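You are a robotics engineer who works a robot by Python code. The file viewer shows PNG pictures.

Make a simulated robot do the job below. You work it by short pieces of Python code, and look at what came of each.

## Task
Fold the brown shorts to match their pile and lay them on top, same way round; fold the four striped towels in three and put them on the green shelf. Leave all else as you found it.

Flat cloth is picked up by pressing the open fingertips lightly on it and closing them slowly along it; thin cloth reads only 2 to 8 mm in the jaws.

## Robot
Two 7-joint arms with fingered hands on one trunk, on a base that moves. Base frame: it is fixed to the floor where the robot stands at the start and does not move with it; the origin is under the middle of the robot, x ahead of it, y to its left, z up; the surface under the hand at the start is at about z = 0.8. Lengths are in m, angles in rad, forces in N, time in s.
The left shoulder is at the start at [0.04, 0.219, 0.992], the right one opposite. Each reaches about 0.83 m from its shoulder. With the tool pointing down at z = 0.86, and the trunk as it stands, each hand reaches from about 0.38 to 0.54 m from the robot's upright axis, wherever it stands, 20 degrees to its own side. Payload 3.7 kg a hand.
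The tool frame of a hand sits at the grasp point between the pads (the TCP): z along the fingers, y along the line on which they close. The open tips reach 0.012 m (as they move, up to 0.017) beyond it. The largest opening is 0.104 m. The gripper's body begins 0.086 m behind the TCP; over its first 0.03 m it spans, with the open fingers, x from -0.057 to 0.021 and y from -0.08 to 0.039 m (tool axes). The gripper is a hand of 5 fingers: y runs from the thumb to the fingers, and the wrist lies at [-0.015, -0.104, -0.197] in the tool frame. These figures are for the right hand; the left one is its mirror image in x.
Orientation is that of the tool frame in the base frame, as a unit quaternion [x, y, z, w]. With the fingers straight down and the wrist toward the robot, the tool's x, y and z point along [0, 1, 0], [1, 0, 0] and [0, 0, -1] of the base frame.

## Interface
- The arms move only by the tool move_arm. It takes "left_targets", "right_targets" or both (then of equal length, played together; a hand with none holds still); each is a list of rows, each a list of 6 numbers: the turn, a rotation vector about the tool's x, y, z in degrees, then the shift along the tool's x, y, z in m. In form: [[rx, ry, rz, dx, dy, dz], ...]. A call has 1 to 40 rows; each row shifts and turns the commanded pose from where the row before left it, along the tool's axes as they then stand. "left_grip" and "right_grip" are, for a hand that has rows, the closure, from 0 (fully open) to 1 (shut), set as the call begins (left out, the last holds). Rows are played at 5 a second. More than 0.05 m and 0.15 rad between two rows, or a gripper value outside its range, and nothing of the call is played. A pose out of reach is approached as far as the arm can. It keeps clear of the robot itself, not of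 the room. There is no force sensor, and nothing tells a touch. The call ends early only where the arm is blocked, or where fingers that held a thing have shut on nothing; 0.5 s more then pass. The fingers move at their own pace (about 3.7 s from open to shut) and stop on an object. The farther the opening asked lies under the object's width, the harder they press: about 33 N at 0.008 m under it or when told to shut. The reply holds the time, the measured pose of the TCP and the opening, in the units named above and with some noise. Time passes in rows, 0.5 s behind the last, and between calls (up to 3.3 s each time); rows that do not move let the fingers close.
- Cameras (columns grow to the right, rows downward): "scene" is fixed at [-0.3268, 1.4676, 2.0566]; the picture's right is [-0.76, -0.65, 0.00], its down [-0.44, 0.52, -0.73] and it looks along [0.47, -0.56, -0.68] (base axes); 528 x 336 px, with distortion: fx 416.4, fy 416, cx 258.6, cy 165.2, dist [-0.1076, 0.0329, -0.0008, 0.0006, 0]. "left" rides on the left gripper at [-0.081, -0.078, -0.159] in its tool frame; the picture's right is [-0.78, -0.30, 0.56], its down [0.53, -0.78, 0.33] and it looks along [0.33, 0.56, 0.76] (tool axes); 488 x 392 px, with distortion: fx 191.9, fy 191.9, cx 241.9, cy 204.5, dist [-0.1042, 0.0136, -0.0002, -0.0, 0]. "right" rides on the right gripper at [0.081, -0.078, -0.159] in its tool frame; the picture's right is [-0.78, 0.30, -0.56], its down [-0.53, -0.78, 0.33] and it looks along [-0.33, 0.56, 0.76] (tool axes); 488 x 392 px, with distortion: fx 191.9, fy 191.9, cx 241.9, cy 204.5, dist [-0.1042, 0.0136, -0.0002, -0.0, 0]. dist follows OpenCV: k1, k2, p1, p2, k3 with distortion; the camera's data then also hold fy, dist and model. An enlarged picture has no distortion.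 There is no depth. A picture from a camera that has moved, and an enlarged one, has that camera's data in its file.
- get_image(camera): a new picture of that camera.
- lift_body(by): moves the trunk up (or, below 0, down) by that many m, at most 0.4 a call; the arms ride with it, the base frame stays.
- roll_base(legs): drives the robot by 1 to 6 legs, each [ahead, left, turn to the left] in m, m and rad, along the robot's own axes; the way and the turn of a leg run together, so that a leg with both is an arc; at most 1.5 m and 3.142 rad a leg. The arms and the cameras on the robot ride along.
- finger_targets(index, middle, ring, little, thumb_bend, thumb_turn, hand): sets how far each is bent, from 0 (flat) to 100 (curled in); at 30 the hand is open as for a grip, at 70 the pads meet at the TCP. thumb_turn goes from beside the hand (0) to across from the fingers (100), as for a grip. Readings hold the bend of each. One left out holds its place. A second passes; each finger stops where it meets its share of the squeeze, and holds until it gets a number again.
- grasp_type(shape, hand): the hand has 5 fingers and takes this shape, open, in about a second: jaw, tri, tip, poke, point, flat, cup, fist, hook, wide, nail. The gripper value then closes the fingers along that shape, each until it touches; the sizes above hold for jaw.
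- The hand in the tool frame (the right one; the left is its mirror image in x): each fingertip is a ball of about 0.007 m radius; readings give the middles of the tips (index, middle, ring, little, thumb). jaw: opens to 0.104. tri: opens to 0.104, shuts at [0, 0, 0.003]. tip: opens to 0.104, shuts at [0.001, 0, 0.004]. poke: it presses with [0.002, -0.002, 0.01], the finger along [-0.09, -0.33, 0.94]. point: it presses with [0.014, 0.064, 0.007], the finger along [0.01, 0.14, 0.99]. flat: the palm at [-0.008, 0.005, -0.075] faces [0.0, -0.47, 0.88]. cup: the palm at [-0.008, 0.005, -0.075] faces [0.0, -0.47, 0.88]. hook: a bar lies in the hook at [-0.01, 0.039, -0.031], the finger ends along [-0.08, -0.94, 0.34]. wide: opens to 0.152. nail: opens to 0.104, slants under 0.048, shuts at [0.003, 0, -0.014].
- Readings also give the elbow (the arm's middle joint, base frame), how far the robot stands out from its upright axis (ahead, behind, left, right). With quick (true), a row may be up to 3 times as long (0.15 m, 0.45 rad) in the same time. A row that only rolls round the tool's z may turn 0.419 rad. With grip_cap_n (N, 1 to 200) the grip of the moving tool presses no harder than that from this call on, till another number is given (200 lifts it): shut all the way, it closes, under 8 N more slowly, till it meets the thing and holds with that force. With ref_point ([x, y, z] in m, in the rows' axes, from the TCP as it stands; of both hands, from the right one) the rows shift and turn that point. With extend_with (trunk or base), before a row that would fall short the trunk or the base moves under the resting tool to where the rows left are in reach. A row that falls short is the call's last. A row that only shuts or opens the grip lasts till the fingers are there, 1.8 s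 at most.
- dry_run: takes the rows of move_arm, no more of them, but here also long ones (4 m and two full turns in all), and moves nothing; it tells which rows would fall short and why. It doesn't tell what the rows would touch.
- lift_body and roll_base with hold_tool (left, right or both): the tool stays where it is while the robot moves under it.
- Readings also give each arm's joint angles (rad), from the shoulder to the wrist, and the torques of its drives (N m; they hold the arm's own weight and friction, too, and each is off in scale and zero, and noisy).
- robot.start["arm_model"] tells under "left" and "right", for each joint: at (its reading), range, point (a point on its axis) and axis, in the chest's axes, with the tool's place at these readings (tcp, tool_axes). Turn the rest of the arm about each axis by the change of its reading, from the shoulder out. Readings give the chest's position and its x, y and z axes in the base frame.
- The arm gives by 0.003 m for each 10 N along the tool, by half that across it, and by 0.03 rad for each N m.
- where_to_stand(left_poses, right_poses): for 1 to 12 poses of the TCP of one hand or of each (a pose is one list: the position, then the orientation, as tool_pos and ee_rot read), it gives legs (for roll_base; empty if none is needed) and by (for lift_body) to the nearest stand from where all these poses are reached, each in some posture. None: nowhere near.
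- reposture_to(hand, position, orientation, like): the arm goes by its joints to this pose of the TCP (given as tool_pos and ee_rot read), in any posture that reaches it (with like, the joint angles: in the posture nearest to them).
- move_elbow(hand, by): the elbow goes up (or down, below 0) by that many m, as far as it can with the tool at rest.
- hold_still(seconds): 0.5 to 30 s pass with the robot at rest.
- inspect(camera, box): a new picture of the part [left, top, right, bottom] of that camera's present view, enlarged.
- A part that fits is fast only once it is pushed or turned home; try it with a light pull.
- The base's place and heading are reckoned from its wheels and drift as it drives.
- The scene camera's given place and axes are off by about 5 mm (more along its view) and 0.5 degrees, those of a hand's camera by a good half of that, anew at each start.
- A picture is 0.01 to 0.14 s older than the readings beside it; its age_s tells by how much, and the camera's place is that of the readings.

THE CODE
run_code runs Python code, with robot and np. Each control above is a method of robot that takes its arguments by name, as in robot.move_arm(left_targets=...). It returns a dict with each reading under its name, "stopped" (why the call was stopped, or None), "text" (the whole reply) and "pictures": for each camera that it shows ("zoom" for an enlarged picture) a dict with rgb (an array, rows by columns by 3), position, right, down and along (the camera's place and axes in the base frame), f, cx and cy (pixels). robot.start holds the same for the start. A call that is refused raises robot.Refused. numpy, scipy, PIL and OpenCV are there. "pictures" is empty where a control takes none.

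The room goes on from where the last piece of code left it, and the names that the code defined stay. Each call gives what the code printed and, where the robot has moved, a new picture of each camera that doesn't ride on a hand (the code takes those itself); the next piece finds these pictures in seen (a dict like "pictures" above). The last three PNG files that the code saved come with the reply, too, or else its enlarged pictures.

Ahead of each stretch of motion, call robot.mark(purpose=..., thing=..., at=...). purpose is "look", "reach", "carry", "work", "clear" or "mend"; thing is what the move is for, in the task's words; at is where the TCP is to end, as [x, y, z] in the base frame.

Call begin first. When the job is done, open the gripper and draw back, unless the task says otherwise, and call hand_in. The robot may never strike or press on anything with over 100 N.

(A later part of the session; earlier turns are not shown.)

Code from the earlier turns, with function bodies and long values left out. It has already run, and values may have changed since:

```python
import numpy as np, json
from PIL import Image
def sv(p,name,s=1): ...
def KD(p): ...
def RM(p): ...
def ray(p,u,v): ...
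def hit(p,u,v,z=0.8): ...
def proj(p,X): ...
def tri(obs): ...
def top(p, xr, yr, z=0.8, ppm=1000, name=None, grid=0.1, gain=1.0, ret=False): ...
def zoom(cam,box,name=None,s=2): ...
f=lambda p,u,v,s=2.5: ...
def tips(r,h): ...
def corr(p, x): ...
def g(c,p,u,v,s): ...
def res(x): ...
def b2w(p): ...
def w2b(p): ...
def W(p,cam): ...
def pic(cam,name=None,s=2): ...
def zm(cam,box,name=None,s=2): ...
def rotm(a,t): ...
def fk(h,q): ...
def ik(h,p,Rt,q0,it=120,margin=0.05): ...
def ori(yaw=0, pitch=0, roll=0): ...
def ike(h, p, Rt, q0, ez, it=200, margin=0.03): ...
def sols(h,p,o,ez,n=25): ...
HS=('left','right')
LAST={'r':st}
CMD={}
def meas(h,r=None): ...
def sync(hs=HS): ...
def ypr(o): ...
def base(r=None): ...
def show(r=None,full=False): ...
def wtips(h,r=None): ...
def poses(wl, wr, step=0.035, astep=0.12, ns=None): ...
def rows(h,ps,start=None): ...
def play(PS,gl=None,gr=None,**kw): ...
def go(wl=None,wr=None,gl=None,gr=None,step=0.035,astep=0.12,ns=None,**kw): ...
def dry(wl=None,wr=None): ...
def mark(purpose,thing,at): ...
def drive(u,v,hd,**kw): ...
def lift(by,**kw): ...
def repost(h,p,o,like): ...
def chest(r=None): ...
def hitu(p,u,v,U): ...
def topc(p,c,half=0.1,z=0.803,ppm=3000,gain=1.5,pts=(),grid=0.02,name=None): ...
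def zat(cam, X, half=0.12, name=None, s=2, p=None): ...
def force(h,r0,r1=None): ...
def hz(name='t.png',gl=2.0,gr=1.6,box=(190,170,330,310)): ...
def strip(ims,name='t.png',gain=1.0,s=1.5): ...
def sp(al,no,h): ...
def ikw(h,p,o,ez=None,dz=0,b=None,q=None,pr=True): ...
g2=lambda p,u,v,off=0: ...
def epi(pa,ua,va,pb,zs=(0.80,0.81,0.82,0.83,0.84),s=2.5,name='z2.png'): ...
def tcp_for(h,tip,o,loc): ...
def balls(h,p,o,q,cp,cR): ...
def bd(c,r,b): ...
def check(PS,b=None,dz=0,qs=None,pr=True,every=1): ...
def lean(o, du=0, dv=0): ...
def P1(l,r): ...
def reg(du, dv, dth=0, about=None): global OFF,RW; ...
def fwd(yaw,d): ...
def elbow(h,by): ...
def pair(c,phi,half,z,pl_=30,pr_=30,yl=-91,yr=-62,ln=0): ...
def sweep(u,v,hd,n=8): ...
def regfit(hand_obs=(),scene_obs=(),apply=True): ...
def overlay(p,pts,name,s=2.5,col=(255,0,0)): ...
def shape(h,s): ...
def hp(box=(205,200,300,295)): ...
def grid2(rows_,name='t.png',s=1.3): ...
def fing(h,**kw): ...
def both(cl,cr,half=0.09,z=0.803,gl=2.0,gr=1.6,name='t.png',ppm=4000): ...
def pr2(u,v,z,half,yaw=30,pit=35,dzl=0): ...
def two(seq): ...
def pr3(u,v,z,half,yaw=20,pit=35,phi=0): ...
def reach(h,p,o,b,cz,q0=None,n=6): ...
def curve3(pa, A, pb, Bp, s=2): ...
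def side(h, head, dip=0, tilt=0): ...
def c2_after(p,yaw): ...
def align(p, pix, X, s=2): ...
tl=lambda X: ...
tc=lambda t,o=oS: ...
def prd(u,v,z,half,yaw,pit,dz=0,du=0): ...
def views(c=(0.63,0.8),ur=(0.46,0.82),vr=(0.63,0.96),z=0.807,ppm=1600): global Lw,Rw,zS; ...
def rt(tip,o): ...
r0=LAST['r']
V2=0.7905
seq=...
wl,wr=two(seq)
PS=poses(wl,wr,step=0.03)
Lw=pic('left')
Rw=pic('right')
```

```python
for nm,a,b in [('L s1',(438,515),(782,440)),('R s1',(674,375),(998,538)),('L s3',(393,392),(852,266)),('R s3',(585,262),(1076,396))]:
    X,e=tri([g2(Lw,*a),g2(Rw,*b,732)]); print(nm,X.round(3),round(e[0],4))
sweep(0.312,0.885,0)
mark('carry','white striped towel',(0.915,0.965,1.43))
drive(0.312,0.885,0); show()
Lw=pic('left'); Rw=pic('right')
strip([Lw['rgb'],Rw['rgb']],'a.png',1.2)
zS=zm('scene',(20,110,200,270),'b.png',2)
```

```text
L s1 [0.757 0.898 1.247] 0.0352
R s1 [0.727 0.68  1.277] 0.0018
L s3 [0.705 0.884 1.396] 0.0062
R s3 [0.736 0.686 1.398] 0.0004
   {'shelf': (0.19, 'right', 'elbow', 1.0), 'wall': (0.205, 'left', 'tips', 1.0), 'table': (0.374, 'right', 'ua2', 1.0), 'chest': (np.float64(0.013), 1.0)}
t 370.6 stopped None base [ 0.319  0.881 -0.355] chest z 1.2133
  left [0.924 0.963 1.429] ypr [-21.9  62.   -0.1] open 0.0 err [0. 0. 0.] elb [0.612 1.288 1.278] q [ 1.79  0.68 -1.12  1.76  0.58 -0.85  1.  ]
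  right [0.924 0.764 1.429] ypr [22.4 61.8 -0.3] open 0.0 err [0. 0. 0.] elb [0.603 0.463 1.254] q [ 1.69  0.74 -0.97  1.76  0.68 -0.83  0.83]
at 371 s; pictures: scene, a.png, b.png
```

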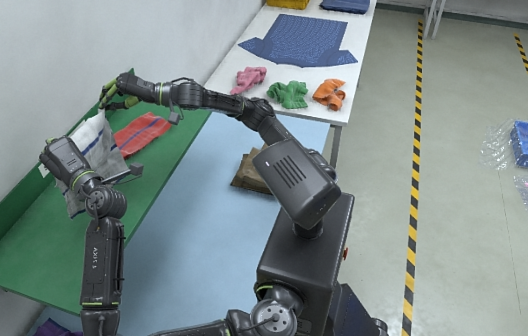

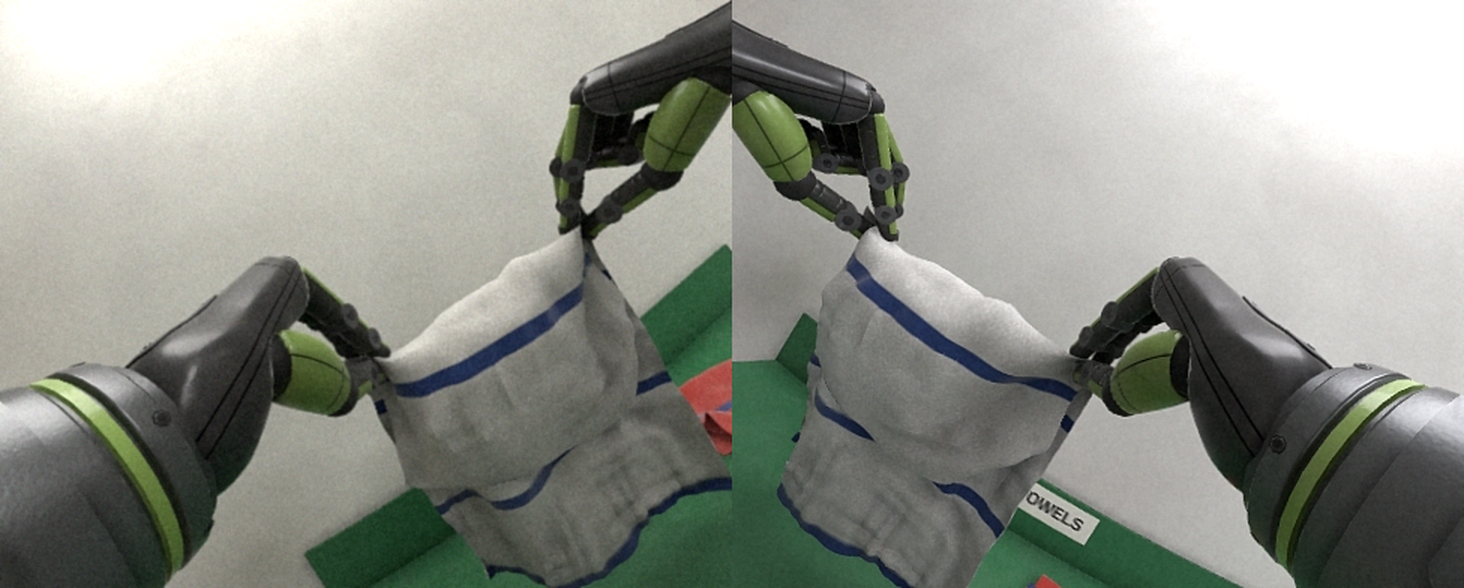

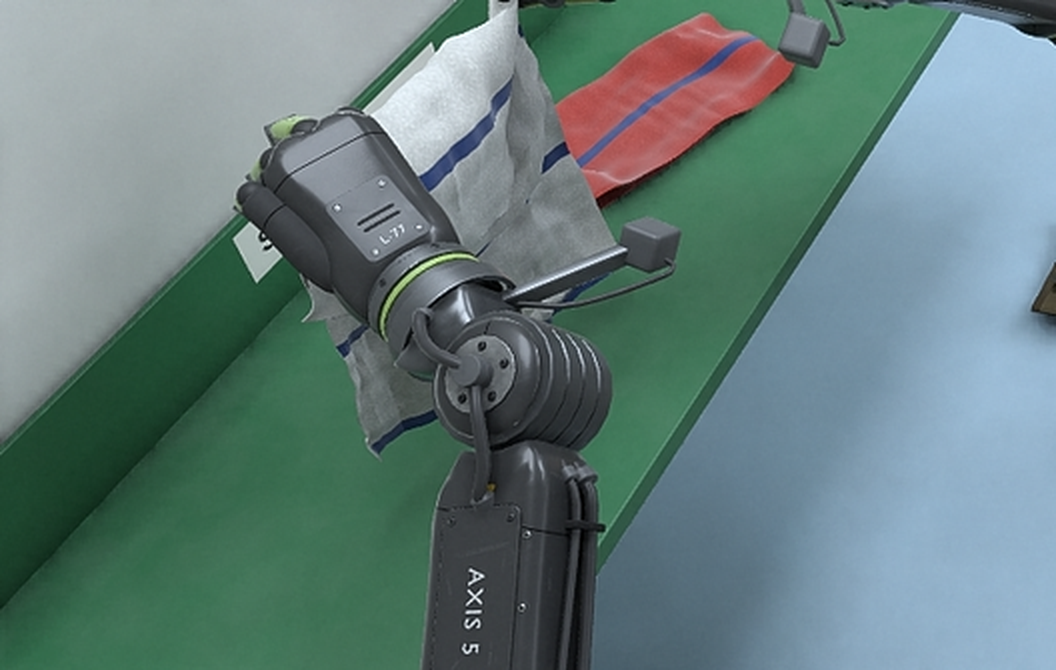

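```python
print('L hem',tri([f(zS,376,455,2),g2(Lw,489,576)]))
print('L s1',tri([f(zS,342,352,2),g2(Lw,438,515)]))
print('R s1',tri([f(zS,566,150,2),g2(Lw,668,378)]),tri([g2(Lw,668,378),g2(Rw,1001,532,732)]))
Sc=pic('scene'); z2=zat('scene',CMD['right'][0],0.06)
overlay(z2,wtips('right')[[0,1,4]],'t.png',s=2)
```

```text
L hem (array([0.965, 0.975, 1.214]), [0.010126303482872365, 0.010126303482872379])
L s1 (array([0.945, 0.976, 1.307]), [0.0010569769709892448, 0.0010569769709894473])
R s1 (array([0.918, 0.78 , 1.305]), [0.007531642007528483, 0.00753164200752837]) (array([0.96 , 0.752, 1.274]), [0.00028848368356748703, 0.0002884836835673792])
at 374 s; pictures: t.png
```

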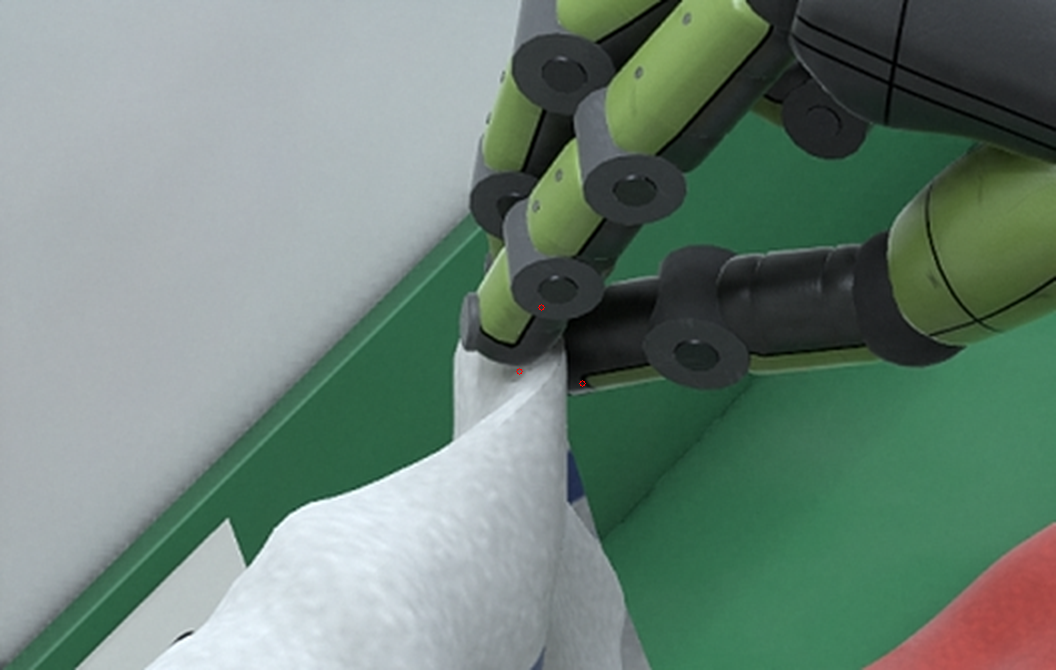

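```python
V3=0.872
seq=[prd(0.963,V3,1.405,0.1,22,60,-0.012),prd(0.983,V3,1.376,0.1,22,58,-0.012),prd(1.098,V3,1.262,0.1,21,48,-0.012)]
wl,wr=two(seq); PS=poses(wl,wr,step=0.02); check(PS,pr=2); dry(wl,wr)
mark('work','white striped towel',wl[-1][0])
play(PS); show()
Lw=pic('left'); Rw=pic('right')
strip([Lw['rgb'],Rw['rgb']],'a.png',1.2)
a=top(Lw,(0.92,1.18),(0.68,1.04),z=1.143,ppm=1900,grid=0.05,gain=1.3); b=top(Rw,(0.92,1.18),(0.68,1.04),z=1.143,ppm=1900,grid=0.05,gain=1.1)
Image.fromarray(np.hstack([a,b])).save('b.png')
```

```text
{'shelf': (0.1, 'right', 'fa3', 13), 'wall': (0.02, 'left', 'tips', 13), 'table': (0.366, 'right', 'ua2', 13), 'self': (0.118, 'cam', 'cam', 13)} ik {'left': 0.0002, 'right': 0.0002}
      left [ 1.66  0.43 -1.37  1.06  0.59 -0.81  0.66] [ 1.77  0.68 -1.13  1.72  0.84 -0.43  0.98]
      right [ 1.61  0.43 -1.21  1.04  0.68 -0.81  0.44] [ 1.69  0.7  -0.99  1.71  0.93 -0.48  0.82]
every row is in reach
t 378.2 stopped None base [ 0.319  0.881 -0.355] chest z 1.2131
  left [1.098 0.972 1.262] ypr [-20.7  48.3  -0.2] open 0.0 err [-0.  -0.  -0.4] elb [0.657 1.217 1.243] q [ 1.66  0.43 -1.35  1.07  0.81 -0.44  0.68]
  right [1.098 0.772 1.273] ypr [20.9 48.2  0.2] open 0.0 err [ 0.2  0.4 -1.3] elb [0.654 0.546 1.231] q [ 1.6   0.44 -1.19  1.05  0.91 -0.48  0.45]
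at 378 s; pictures: scene, a.png, b.png
```

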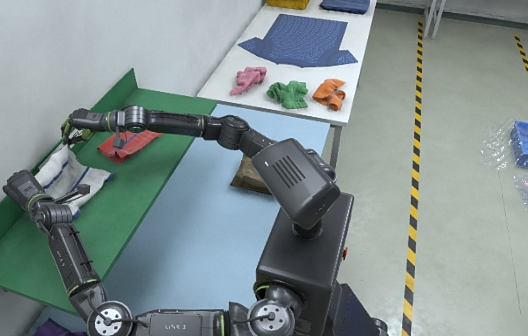

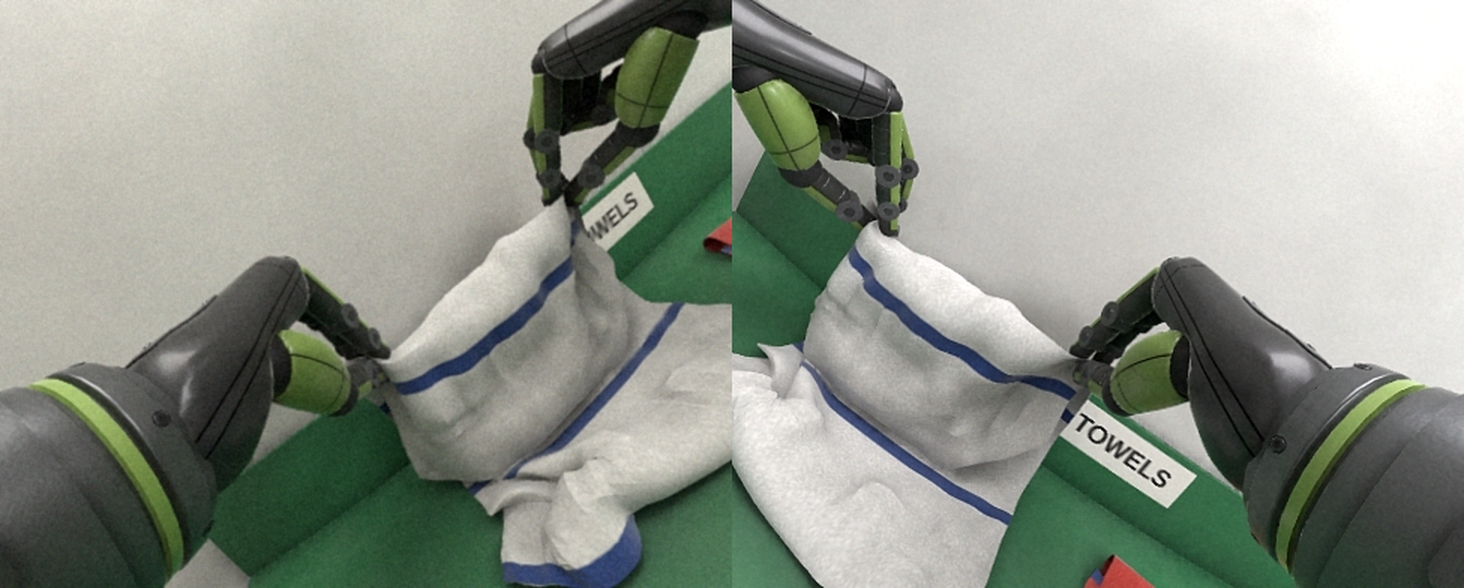

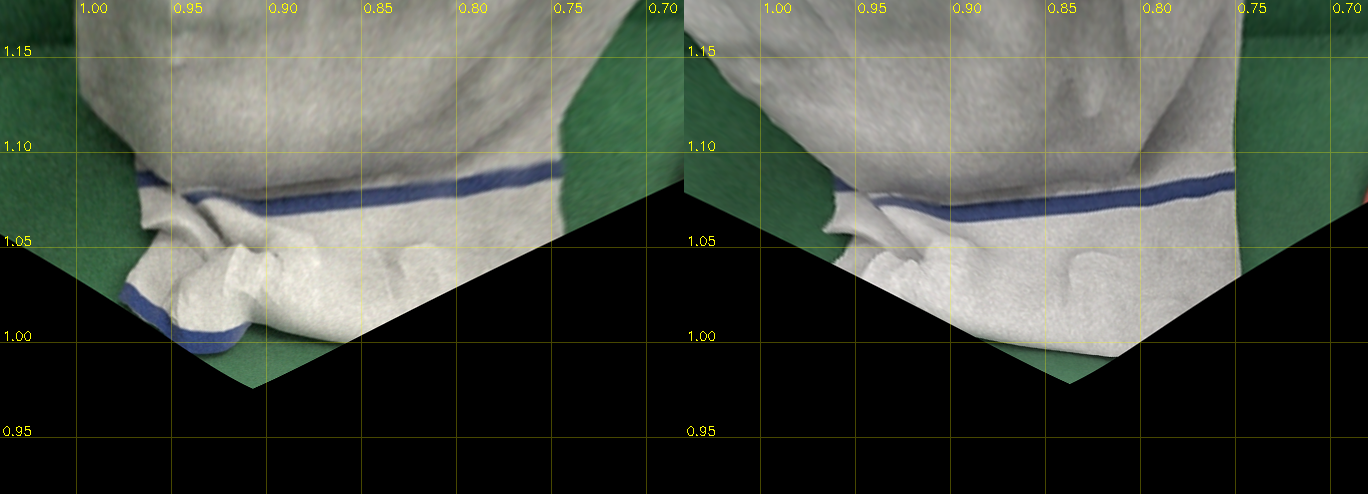

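```python
seq=[prd(1.02,V3,1.35,0.101,22,55,-0.012),prd(0.90,V3,1.425,0.102,22,60,-0.012)]
wl,wr=two(seq); PS=poses(wl,wr,step=0.025); check(PS)
mark('mend','white striped towel',wl[-1][0])
play(PS); show()
Lw=pic('left'); Rw=pic('right')
strip([Lw['rgb'],Rw['rgb']],'a.png',1.2)
zS=zm('scene',(20,110,200,270),'b.png',2)
```

```text
{'shelf': (0.109, 'right', 'fa3', 0), 'wall': (0.036, 'right', 'tips', 0), 'table': (0.366, 'right', 'ua2', 0), 'self': (0.12, 'cam', 'cam', 0)} ik {'left': 0.0, 'right': 0.0}
t 380.9 stopped None base [ 0.319  0.881 -0.355] chest z 1.2144
  left [0.896 0.973 1.425] ypr [-21.6  60.3  -0.6] open 0.0 err [-3.5 -1.2  0.5] elb [0.598 1.303 1.283] q [ 1.81  0.74 -1.12  1.85  0.65 -0.91  1.02]
  right [0.897 0.77  1.437] ypr [21.6 60.2  0.2] open 0.0 err [-3.1  0.1  0.2] elb [0.599 0.461 1.266] q [ 1.74  0.75 -0.98  1.83  0.72 -0.92  0.86]
at 381 s; pictures: scene, a.png, b.png
```

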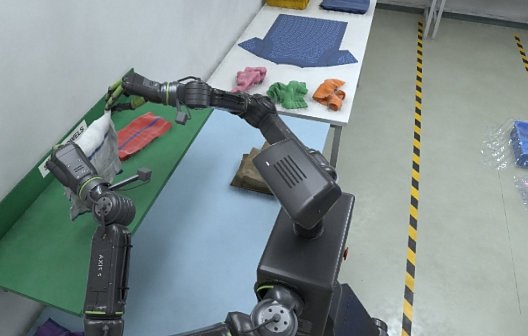

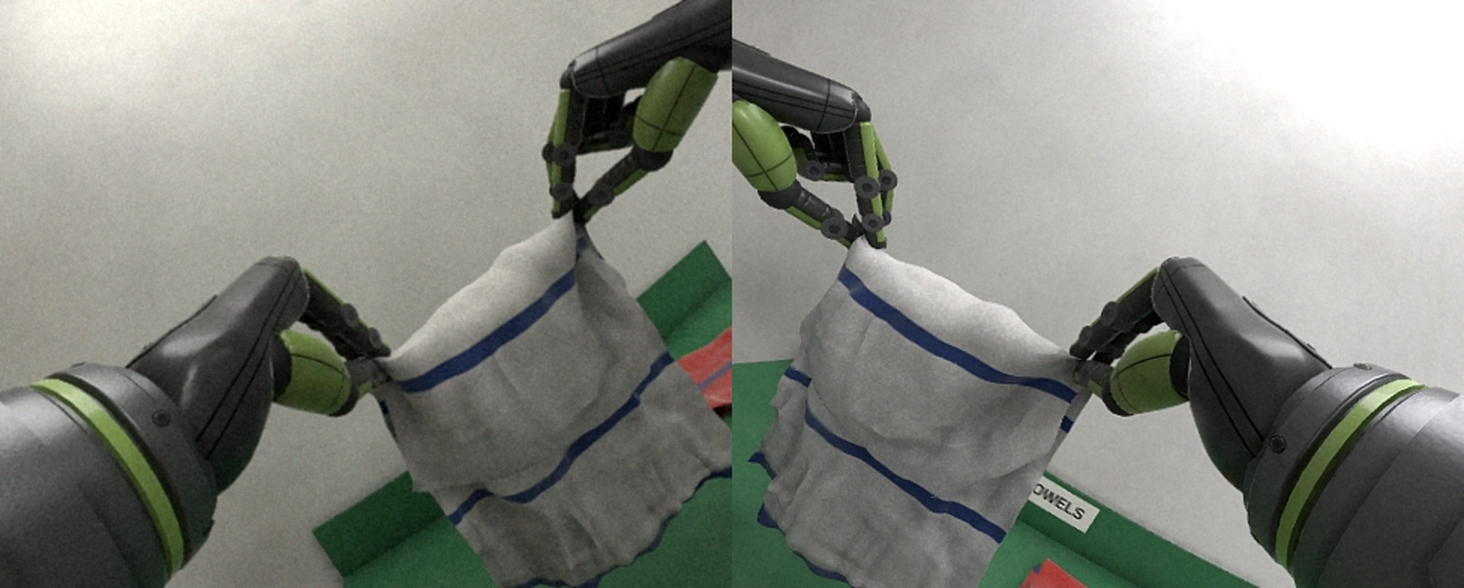

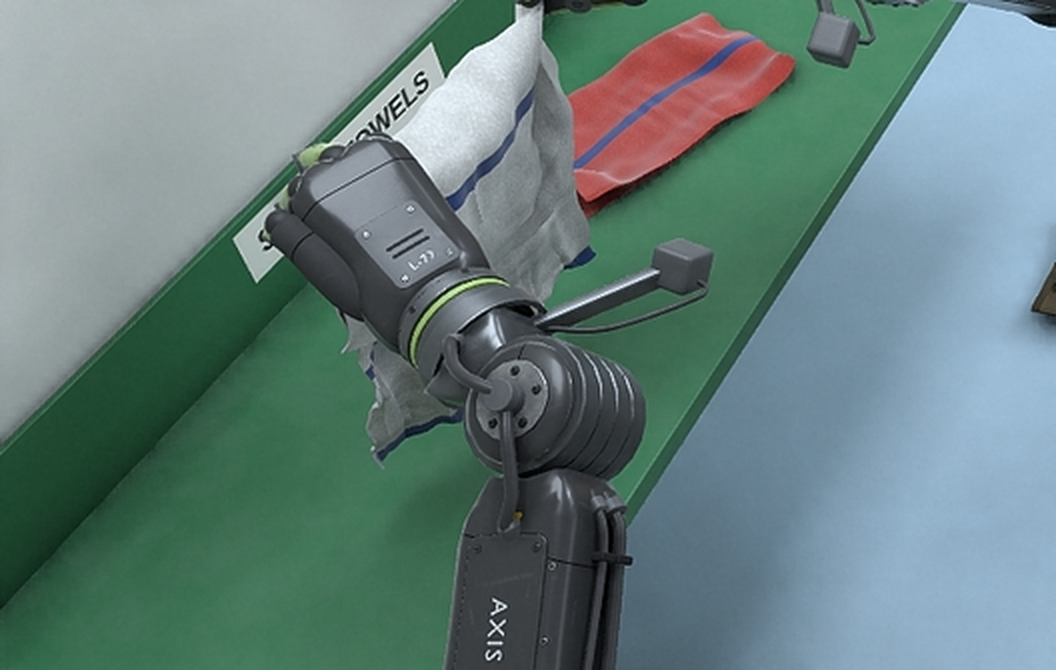

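```python
seq=[prd(0.79,V3,1.412,0.102,26,58,-0.012),prd(0.765,V3,1.385,0.102,27,56,-0.012),prd(0.765,V3,1.335,0.102,27,52,-0.012),prd(0.79,V3,1.322,0.102,26,52,-0.012),prd(0.93,V3,1.322,0.102,23,52,-0.012)]
wl,wr=two(seq); PS=poses(wl,wr,step=0.022); check(PS,pr=2); dry(wl,wr)
mark('work','white striped towel',(1.098,V3+0.1,1.262))
play(PS); show()
Lw=pic('left'); Rw=pic('right')
strip([Lw['rgb'],Rw['rgb']],'a.png',1.2)
zS=zm('scene',(40,130,220,290),'b.png',2)
```

```text
{'shelf': (0.157, 'left', 'thumb', 16), 'wall': (0.188, 'left', 'tips', 19), 'table': (0.365, 'right', 'ua2', 19), 'self': (0.138, 'cam', 'cam', 0)} ik {'left': 0.0003, 'right': 0.0}
      left [ 1.67  0.78 -1.21  1.85  0.62 -1.09  1.01] [ 1.87  1.   -1.04  2.38  0.84 -0.82  1.16]
      right [ 1.59  0.77 -1.06  1.83  0.7  -1.11  0.85] [ 1.78  1.01 -0.88  2.34  0.92 -0.85  1.03]
every row is in reach
t 388.4 stopped None base [ 0.319  0.881 -0.355] chest z 1.2141
  left [0.929 0.973 1.321] ypr [-23.1  51.9   0. ] open 0.0 err [-1.  -0.8 -0.5] elb [0.599 1.311 1.248] q [ 1.68  0.77 -1.21  1.86  0.62 -0.83  1.01]
  right [0.929 0.771 1.333] ypr [22.7 52.   0.4] open 0.0 err [-1.   0.9 -1. ] elb [0.597 0.453 1.226] q [ 1.57  0.78 -1.03  1.84  0.71 -0.86  0.84]
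at 389 s; pictures: scene, a.png, b.png
```

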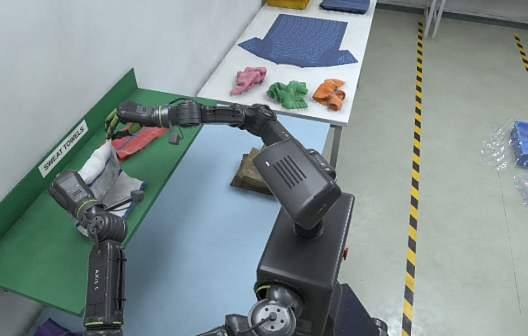

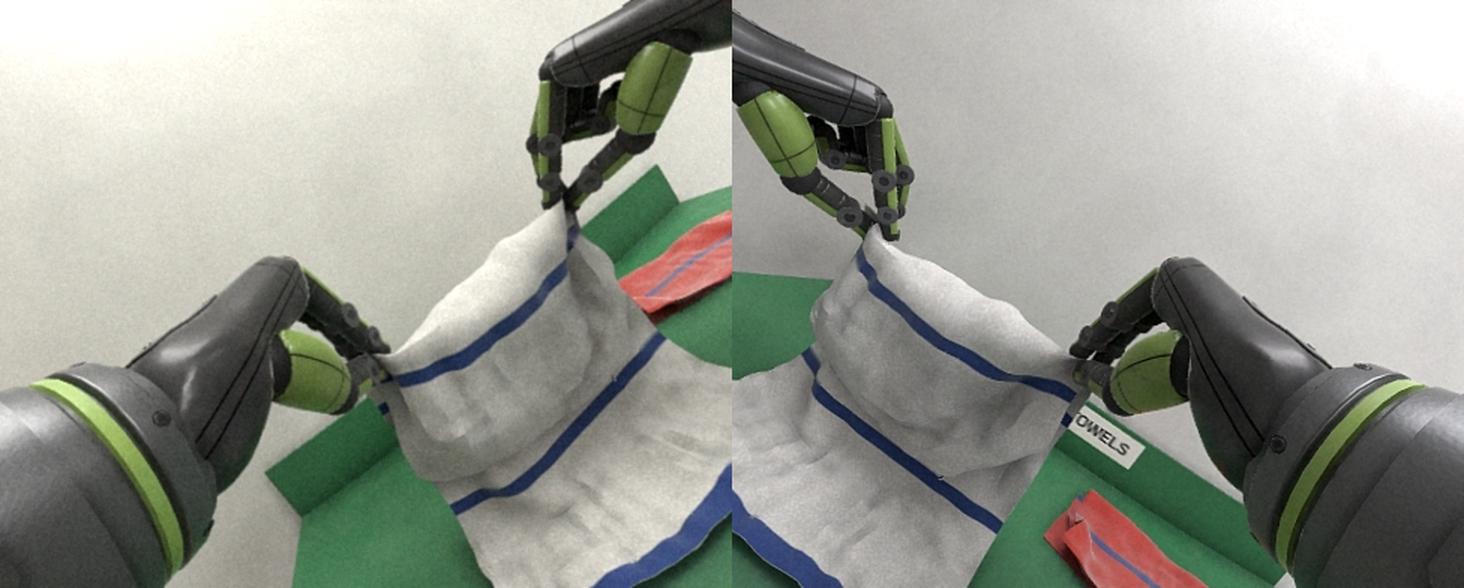

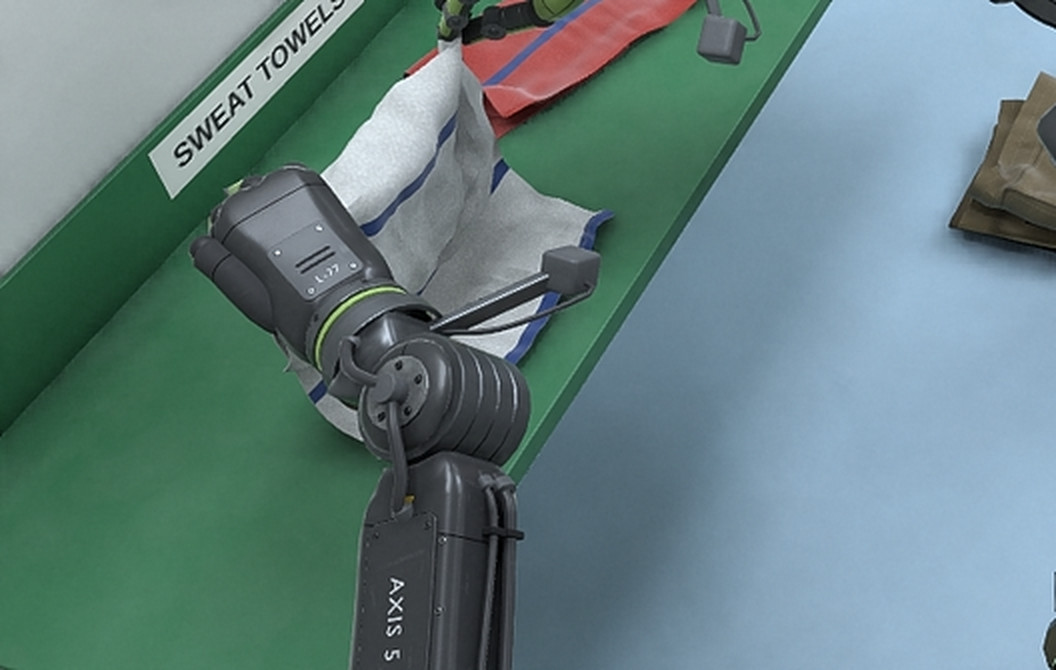

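```python
print(hit(*f(zS,612,213,2),z=1.145),hit(*f(zS,515,362,2),z=1.145))
seq=[prd(1.068,V3,1.322,0.102,21,50,-0.012),prd(1.088,V3,1.295,0.102,21,49,-0.012),prd(1.098,V3,1.262,0.102,21,48,-0.012)]
wl,wr=two(seq); PS=poses(wl,wr,step=0.02); check(PS,pr=2)
play(PS); show()
Lw=pic('left'); Rw=pic('right')
strip([Lw['rgb'],Rw['rgb']],'a.png',1.2)
zS=zat('scene',(1.05,0.87,1.15),0.15)
a=top(Lw,(0.92,1.18),(0.70,1.04),z=1.143,ppm=1600,grid=0.05,gain=1.3); b=top(Rw,(0.92,1.18),(0.70,1.04),z=1.143,ppm=1600,grid=0.05,gain=1.1); c_=top(zS,(0.92,1.18),(0.70,1.04),z=1.143,ppm=1600,grid=0.05)
Image.fromarray(np.hstack([a,c_,b])).save('b.png')
```

```text
[0.87  0.74  1.145] [0.865 0.888 1.145]
   {'shelf': (0.099, 'right', 'fa3', 10), 'wall': (0.02, 'left', 'tips', 10), 'table': (0.364, 'right', 'ua2', 0), 'self': (0.122, 'cam', 'cam', 10)} ik {'left': 0.0002, 'right': 0.0003}
      left [ 1.66  0.44 -1.36  1.06  0.63 -0.79  0.65] [ 1.74  0.75 -1.22  1.78  0.87 -0.43  0.98]
      right [ 1.59  0.43 -1.17  1.04  0.71 -0.83  0.42] [ 1.67  0.74 -1.05  1.76  0.94 -0.49  0.8 ]
t 393.1 stopped None base [ 0.319  0.881 -0.355] chest z 1.2143
  left [1.099 0.974 1.262] ypr [-21.2  48.2   0.3] open 0.0 err [ 1.1 -0.4 -0.2] elb [0.657 1.217 1.242] q [ 1.65  0.43 -1.34  1.07  0.82 -0.44  0.65]
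  right [1.098 0.77  1.272] ypr [21.  48.   0.3] open 0.0 err [ 0.5  0.5 -1.8] elb [0.654 0.545 1.231] q [ 1.6   0.44 -1.18  1.05  0.94 -0.48  0.42]
at 393 s; pictures: scene, a.png, b.png
```

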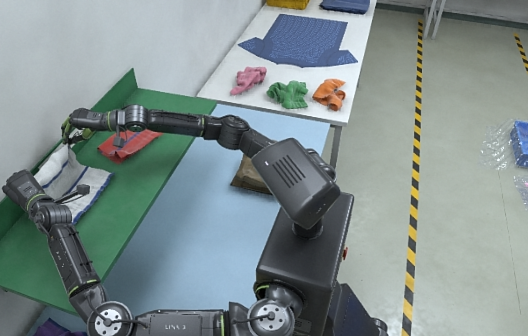

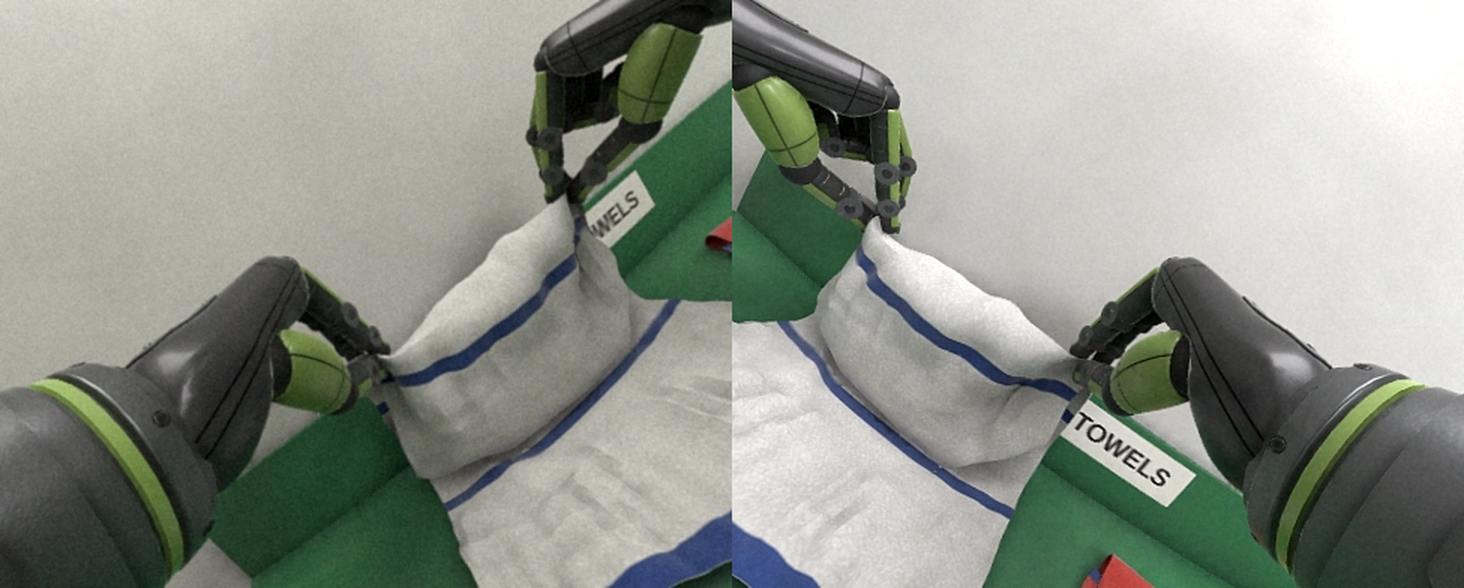

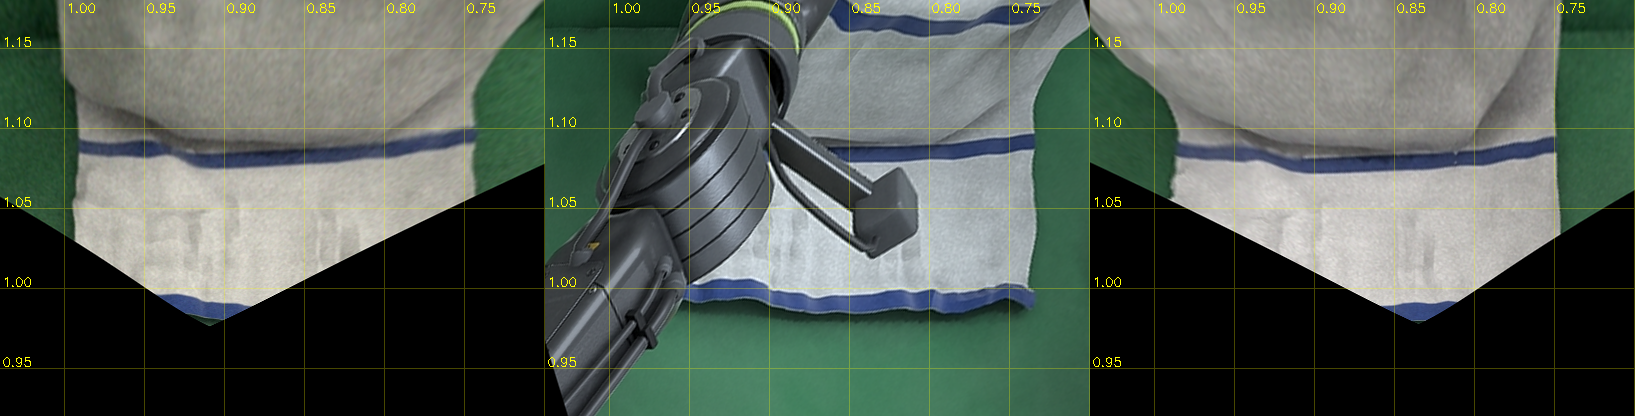

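```python
V3=0.870
seq=[prd(1.083,V3,1.243,0.102,21,46,-0.011,-0.002),prd(1.045,V3,1.207,0.102,21,40,-0.007,-0.005),prd(1.004,V3,1.168,0.102,21,32,0.0,-0.008)]
wl,wr=two(seq); PS=poses(wl,wr,step=0.016); check(PS,pr=2)
mark('work','white striped towel',wl[-1][0])
play(PS); show()
Lw=pic('left'); Rw=pic('right')
strip([Lw['rgb'],Rw['rgb']],'a.png',1.2)
zS=zat('scene',(1.05,0.87,1.15),0.15,'t.png')
a=top(Lw,(0.92,1.18),(0.70,1.04),z=1.143,ppm=1600,grid=0.05,gain=1.3); b=top(Rw,(0.92,1.18),(0.70,1.04),z=1.143,ppm=1600,grid=0.05,gain=1.1); c_=top(zS,(0.92,1.18),(0.70,1.04),z=1.15,ppm=1600,grid=0.05)
Image.fromarray(np.hstack([a,c_,b])).save('b.png')
```

```text
{'shelf': (0.013, 'left', 'tips', 9), 'wall': (0.027, 'left', 'fing', 0), 'table': (0.335, 'right', 'elbow', 9), 'self': (0.107, 'cam', 'cam', 9)} ik {'left': 0.0003, 'right': 0.0003}
      left [ 1.58  0.46 -1.37  1.12  0.76 -0.78  0.67] [ 1.63  0.62 -1.33  1.52  0.81 -0.47  0.8 ]
      right [ 1.48  0.47 -1.21  1.11  0.81 -0.83  0.47] [ 1.58  0.66 -1.18  1.56  0.89 -0.52  0.68]
t 395.8 stopped None base [ 0.319  0.881 -0.355] chest z 1.214
  left [1.003 0.971 1.169] ypr [-20.9  32.4  -0.1] open 0.0 err [-1.2 -1.1  0.6] elb [0.633 1.269 1.222] q [ 1.58  0.61 -1.38  1.52  0.8  -0.78  0.82]
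  right [0.994 0.769 1.167] ypr [20.9 32.4  0.3] open 0.0 err [-1.6  0.7 -0.6] elb [0.62  0.482 1.197] q [ 1.48  0.67 -1.22  1.57  0.82 -0.82  0.69]
at 396 s; pictures: scene, a.png, t.png, b.png
```

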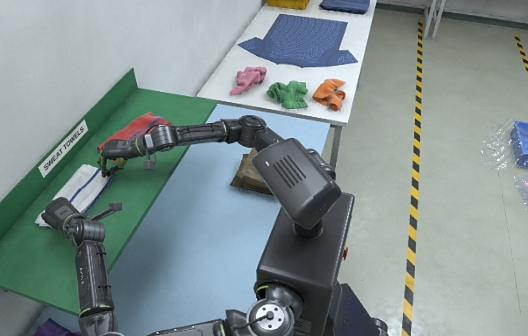

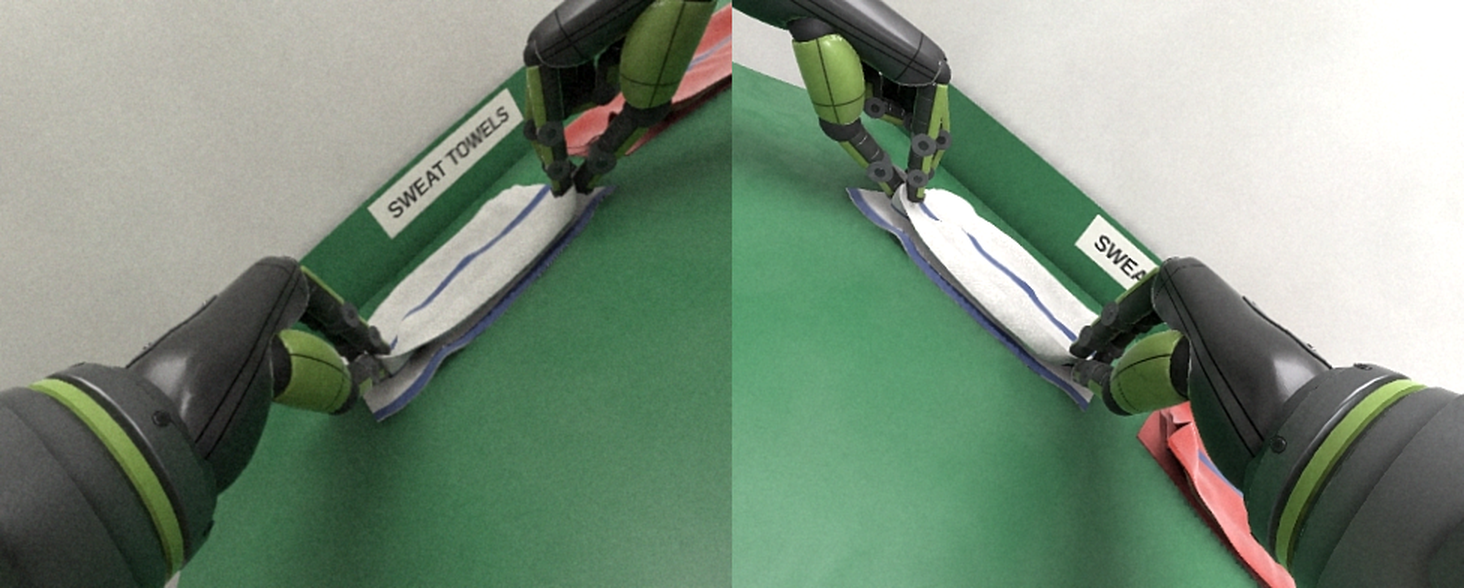

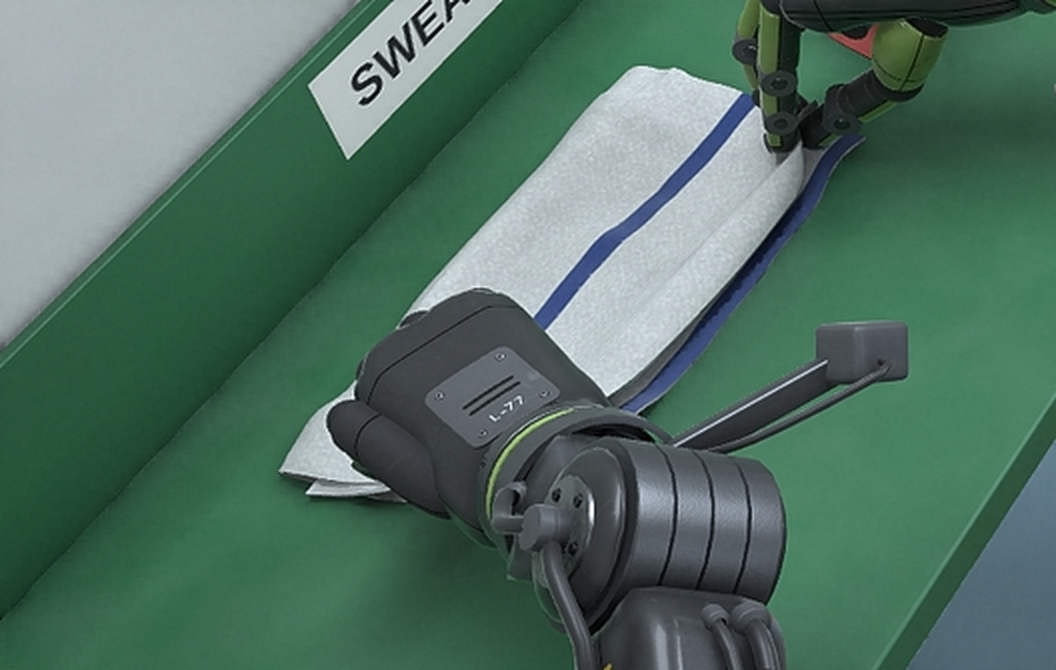

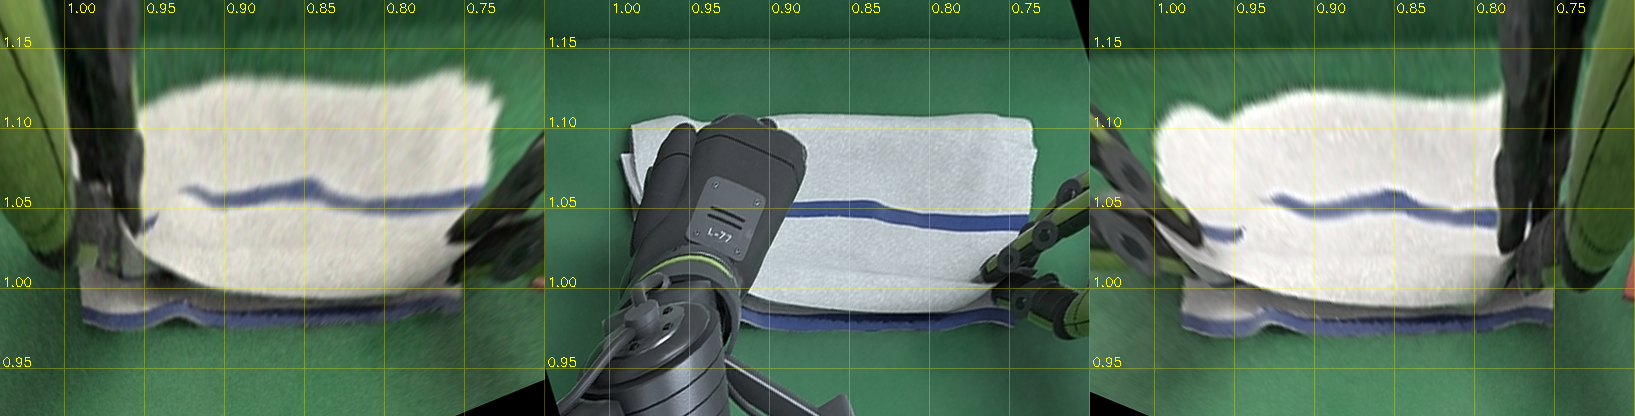

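```python
pl,ol=CMD['left']; prr,orr=CMD['right']
mark('clear','white striped towel',pl+[-0.02,0,0.035])
wl=[(pl+[-0.016,0.003,0.006],ori(-21,20)),(pl+[-0.018,0.003,0.032],ori(-21,12))]
wr=[(prr+[-0.014,-0.003,0.006],ori(21,20)),(prr+[-0.016,-0.003,0.032],ori(21,12))]
check(poses(wl,wr,ns=[6,3]))
go(wl,wr,gl=0.65,gr=0.65,ns=[6,3]); show()
Lw=pic('left'); Rw=pic('right')
strip([Lw['rgb'],Rw['rgb']],'a.png',1.1)
zS=zat('scene',(1.05,0.87,1.15),0.15,'t.png')
```

```text
{'shelf': (0.014, 'right', 'tips', 0), 'wall': (0.1, 'left', 'fing', 8), 'table': (0.342, 'right', 'elbow', 0), 'self': (0.081, 'cam', 'cam', 8)} ik {'left': 0.0, 'right': 0.0}
t 398.2 stopped None base [ 0.319  0.881 -0.355] chest z 1.2133
  left [0.985 0.975 1.2  ] ypr [-21.   12.2  -0.1] open 0.037 err [-0.6  0.  -0.3] elb [0.646 1.228 1.28 ] q [ 1.78  0.47 -1.4   1.25  1.3  -1.1   0.48]
  right [0.979 0.765 1.199] ypr [20.9 12.2  0.3] open 0.037 err [-0.7  0.2 -0.6] elb [0.642 0.524 1.254] q [ 1.69  0.52 -1.23  1.29  1.22 -1.19  0.41]
at 398 s; pictures: scene, a.png, t.png
```

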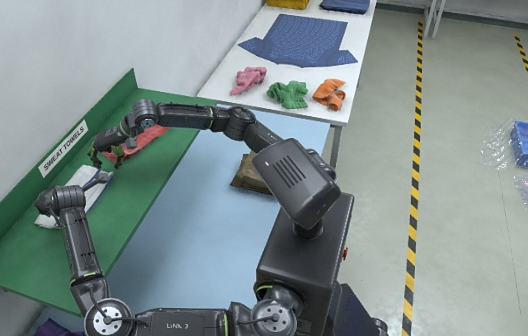

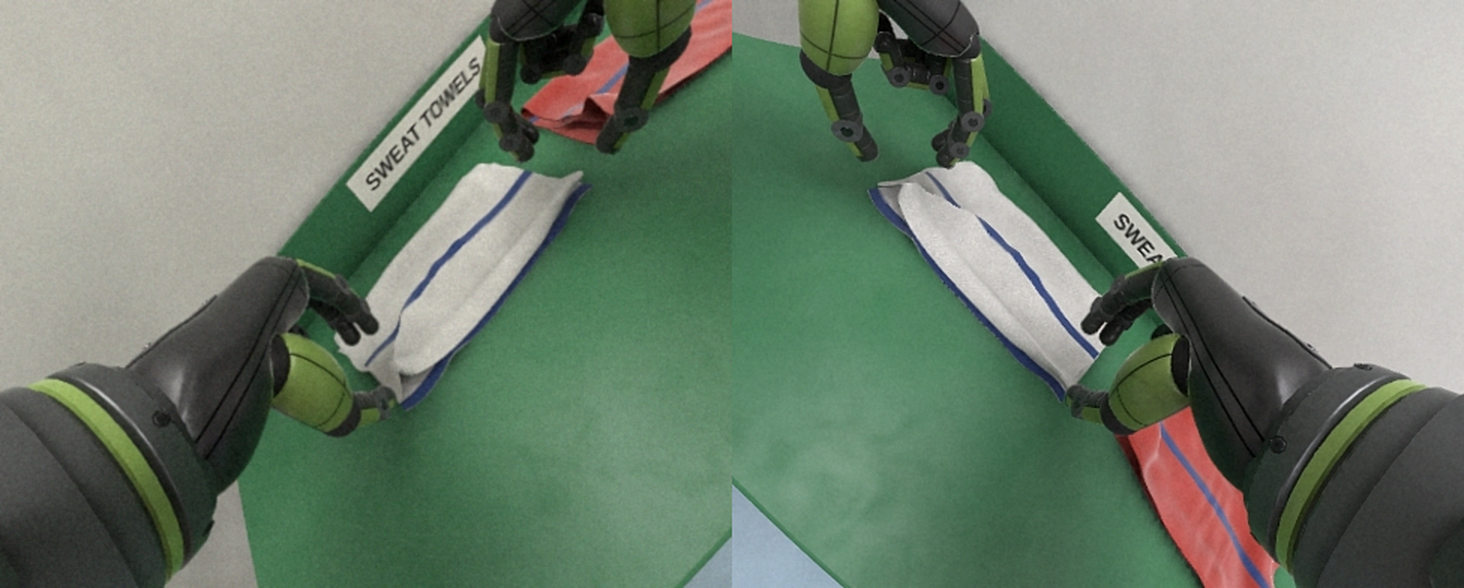

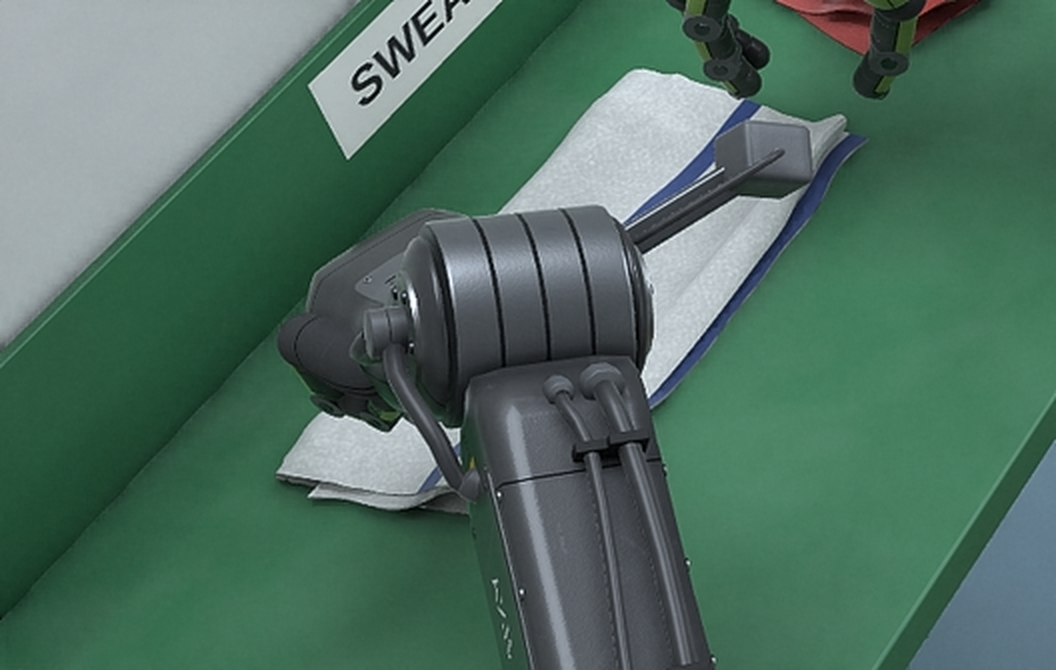

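```python
B=(0.195,1.125,0); sweep(*B); sh=np.array([B[0]-base()[0],B[1]-base()[1],0])
keep=dict(CMD)
for h in HS: CMD[h]=(keep[h][0]+sh,keep[h][1])
print(CMD['left'][0],CMD['right'][0])
wl=[((0.77,1.28,1.19),ori(-18,14)),((0.73,1.33,1.08),ori(-16,12)),((0.75,1.35,0.96),ori(-15,6))]
wr=[((0.75,1.06,1.195),ori(20,14)),((0.715,1.10,1.08),ori(18,12)),((0.74,1.135,0.96),ori(17,6))]
PS=poses(wl,wr); qs,_,_=check(PS,b=B,pr=2)
for h in HS: CMD[h]=PS[h][-1]
wl=[((0.83,1.35,0.86),ori(-15,0)),((0.862,1.35,0.812),ori(-15,-1))]
wr=[((0.83,1.14,0.86),ori(15,0)),((0.862,1.14,0.812),ori(15,-1))]
qs,_,_=check(poses(wl,wr),b=B,qs=qs,pr=2)
CMD.update(keep)
```

```text
{'shelf': (0.043, 'left', 'tips', 0.0), 'wall': (0.1, 'left', 'fing', 0.0), 'table': (0.374, 'right', 'ua2', 0.5), 'chest': (np.float64(0.005), 0.0)}
[0.862 1.219 1.2  ] [0.856 1.009 1.2  ]
   {'shelf': (0.037, 'right', 'fing', 6), 'wall': (0.248, 'left', 'fing', 0), 'table': (0.211, 'left', 'palm', 11), 'self': (0.053, 'cam', 'cam', 11)} ik {'left': 0.0, 'right': 0.0}
      left [ 1.4   0.55 -1.58  1.36  0.94 -1.16  0.52] [ 1.78  1.05 -1.39  1.99  1.28 -0.85  0.8 ]
      right [ 1.35  0.37 -1.51  1.4   0.7  -1.34  0.52] [ 1.7   0.58 -1.24  1.94  1.18 -1.2   1.14]
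   {'shelf': (0.049, 'right', 'wrist', 3), 'wall': (0.216, 'right', 'fing', 5), 'table': (0.064, 'right', 'palm', 5), 'self': (0.032, 'cam', 'cam', 5)} ik {'left': 0.0003, 'right': 0.0003}
      left [ 1.22  0.49 -1.64  0.84  0.97 -0.8   0.19] [ 1.38  0.92 -1.6   1.68  1.35 -0.59  0.74]
      right [ 1.19 -0.11 -1.55  0.45  0.71 -1.13  0.5 ] [ 1.33  0.33 -1.51  1.54  1.   -0.7   1.09]
at 398 s; pictures: none, as the robot has not moved
```

```python
mark('reach','yellow striped towel',(0.86,1.35,0.82))
drive(0.195,1.125,7); show()
print(CMD['left'][0],CMD['right'][0])
wl=[((0.76,1.32,1.19),ori(-15,14)),((0.73,1.34,1.08),ori(-15,12)),((0.75,1.35,0.96),ori(-15,6))]
wr=[((0.755,1.10,1.20),ori(22,14)),((0.715,1.115,1.08),ori(19,12)),((0.74,1.135,0.96),ori(17,6))]
PS=poses(wl,wr); qs,out,_=check(PS,pr=2); dry(wl,wr)
Lw=pic('left'); Rw=pic('right')
strip([Lw['rgb'],Rw['rgb']],'a.png',1.2)
```

```text
t 400.7 stopped None base [0.194 1.132 7.208] chest z 1.2135
  left [0.841 1.308 1.2  ] ypr [-13.7  12.2  -0. ] open 0.037 err [0. 0. 0.] elb [0.472 1.515 1.28 ] q [ 1.78  0.47 -1.4   1.24  1.3  -1.11  0.48]
  right [0.861 1.1   1.2  ] ypr [28.2 12.2  0.1] open 0.037 err [0. 0. 0.] elb [0.557 0.817 1.255] q [ 1.69  0.52 -1.23  1.29  1.22 -1.19  0.41]
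[0.841 1.308 1.2  ] [0.861 1.1   1.2  ]
   {'shelf': (0.035, 'right', 'fing', 6), 'wall': (0.25, 'right', 'fing', 0), 'table': (0.211, 'left', 'palm', 11), 'self': (0.053, 'cam', 'cam', 11)} ik {'left': 0.0, 'right': 0.0}
      left [ 1.42  0.54 -1.57  1.37  0.96 -1.13  0.53] [ 1.78  0.86 -1.39  1.89  1.28 -0.86  0.79]
      right [ 1.34  0.56 -1.5   1.44  0.67 -1.38  0.55] [ 1.71  0.69 -1.24  2.05  1.18 -1.23  1.2 ]
every row is in reach
at 401 s; pictures: scene, a.png
```

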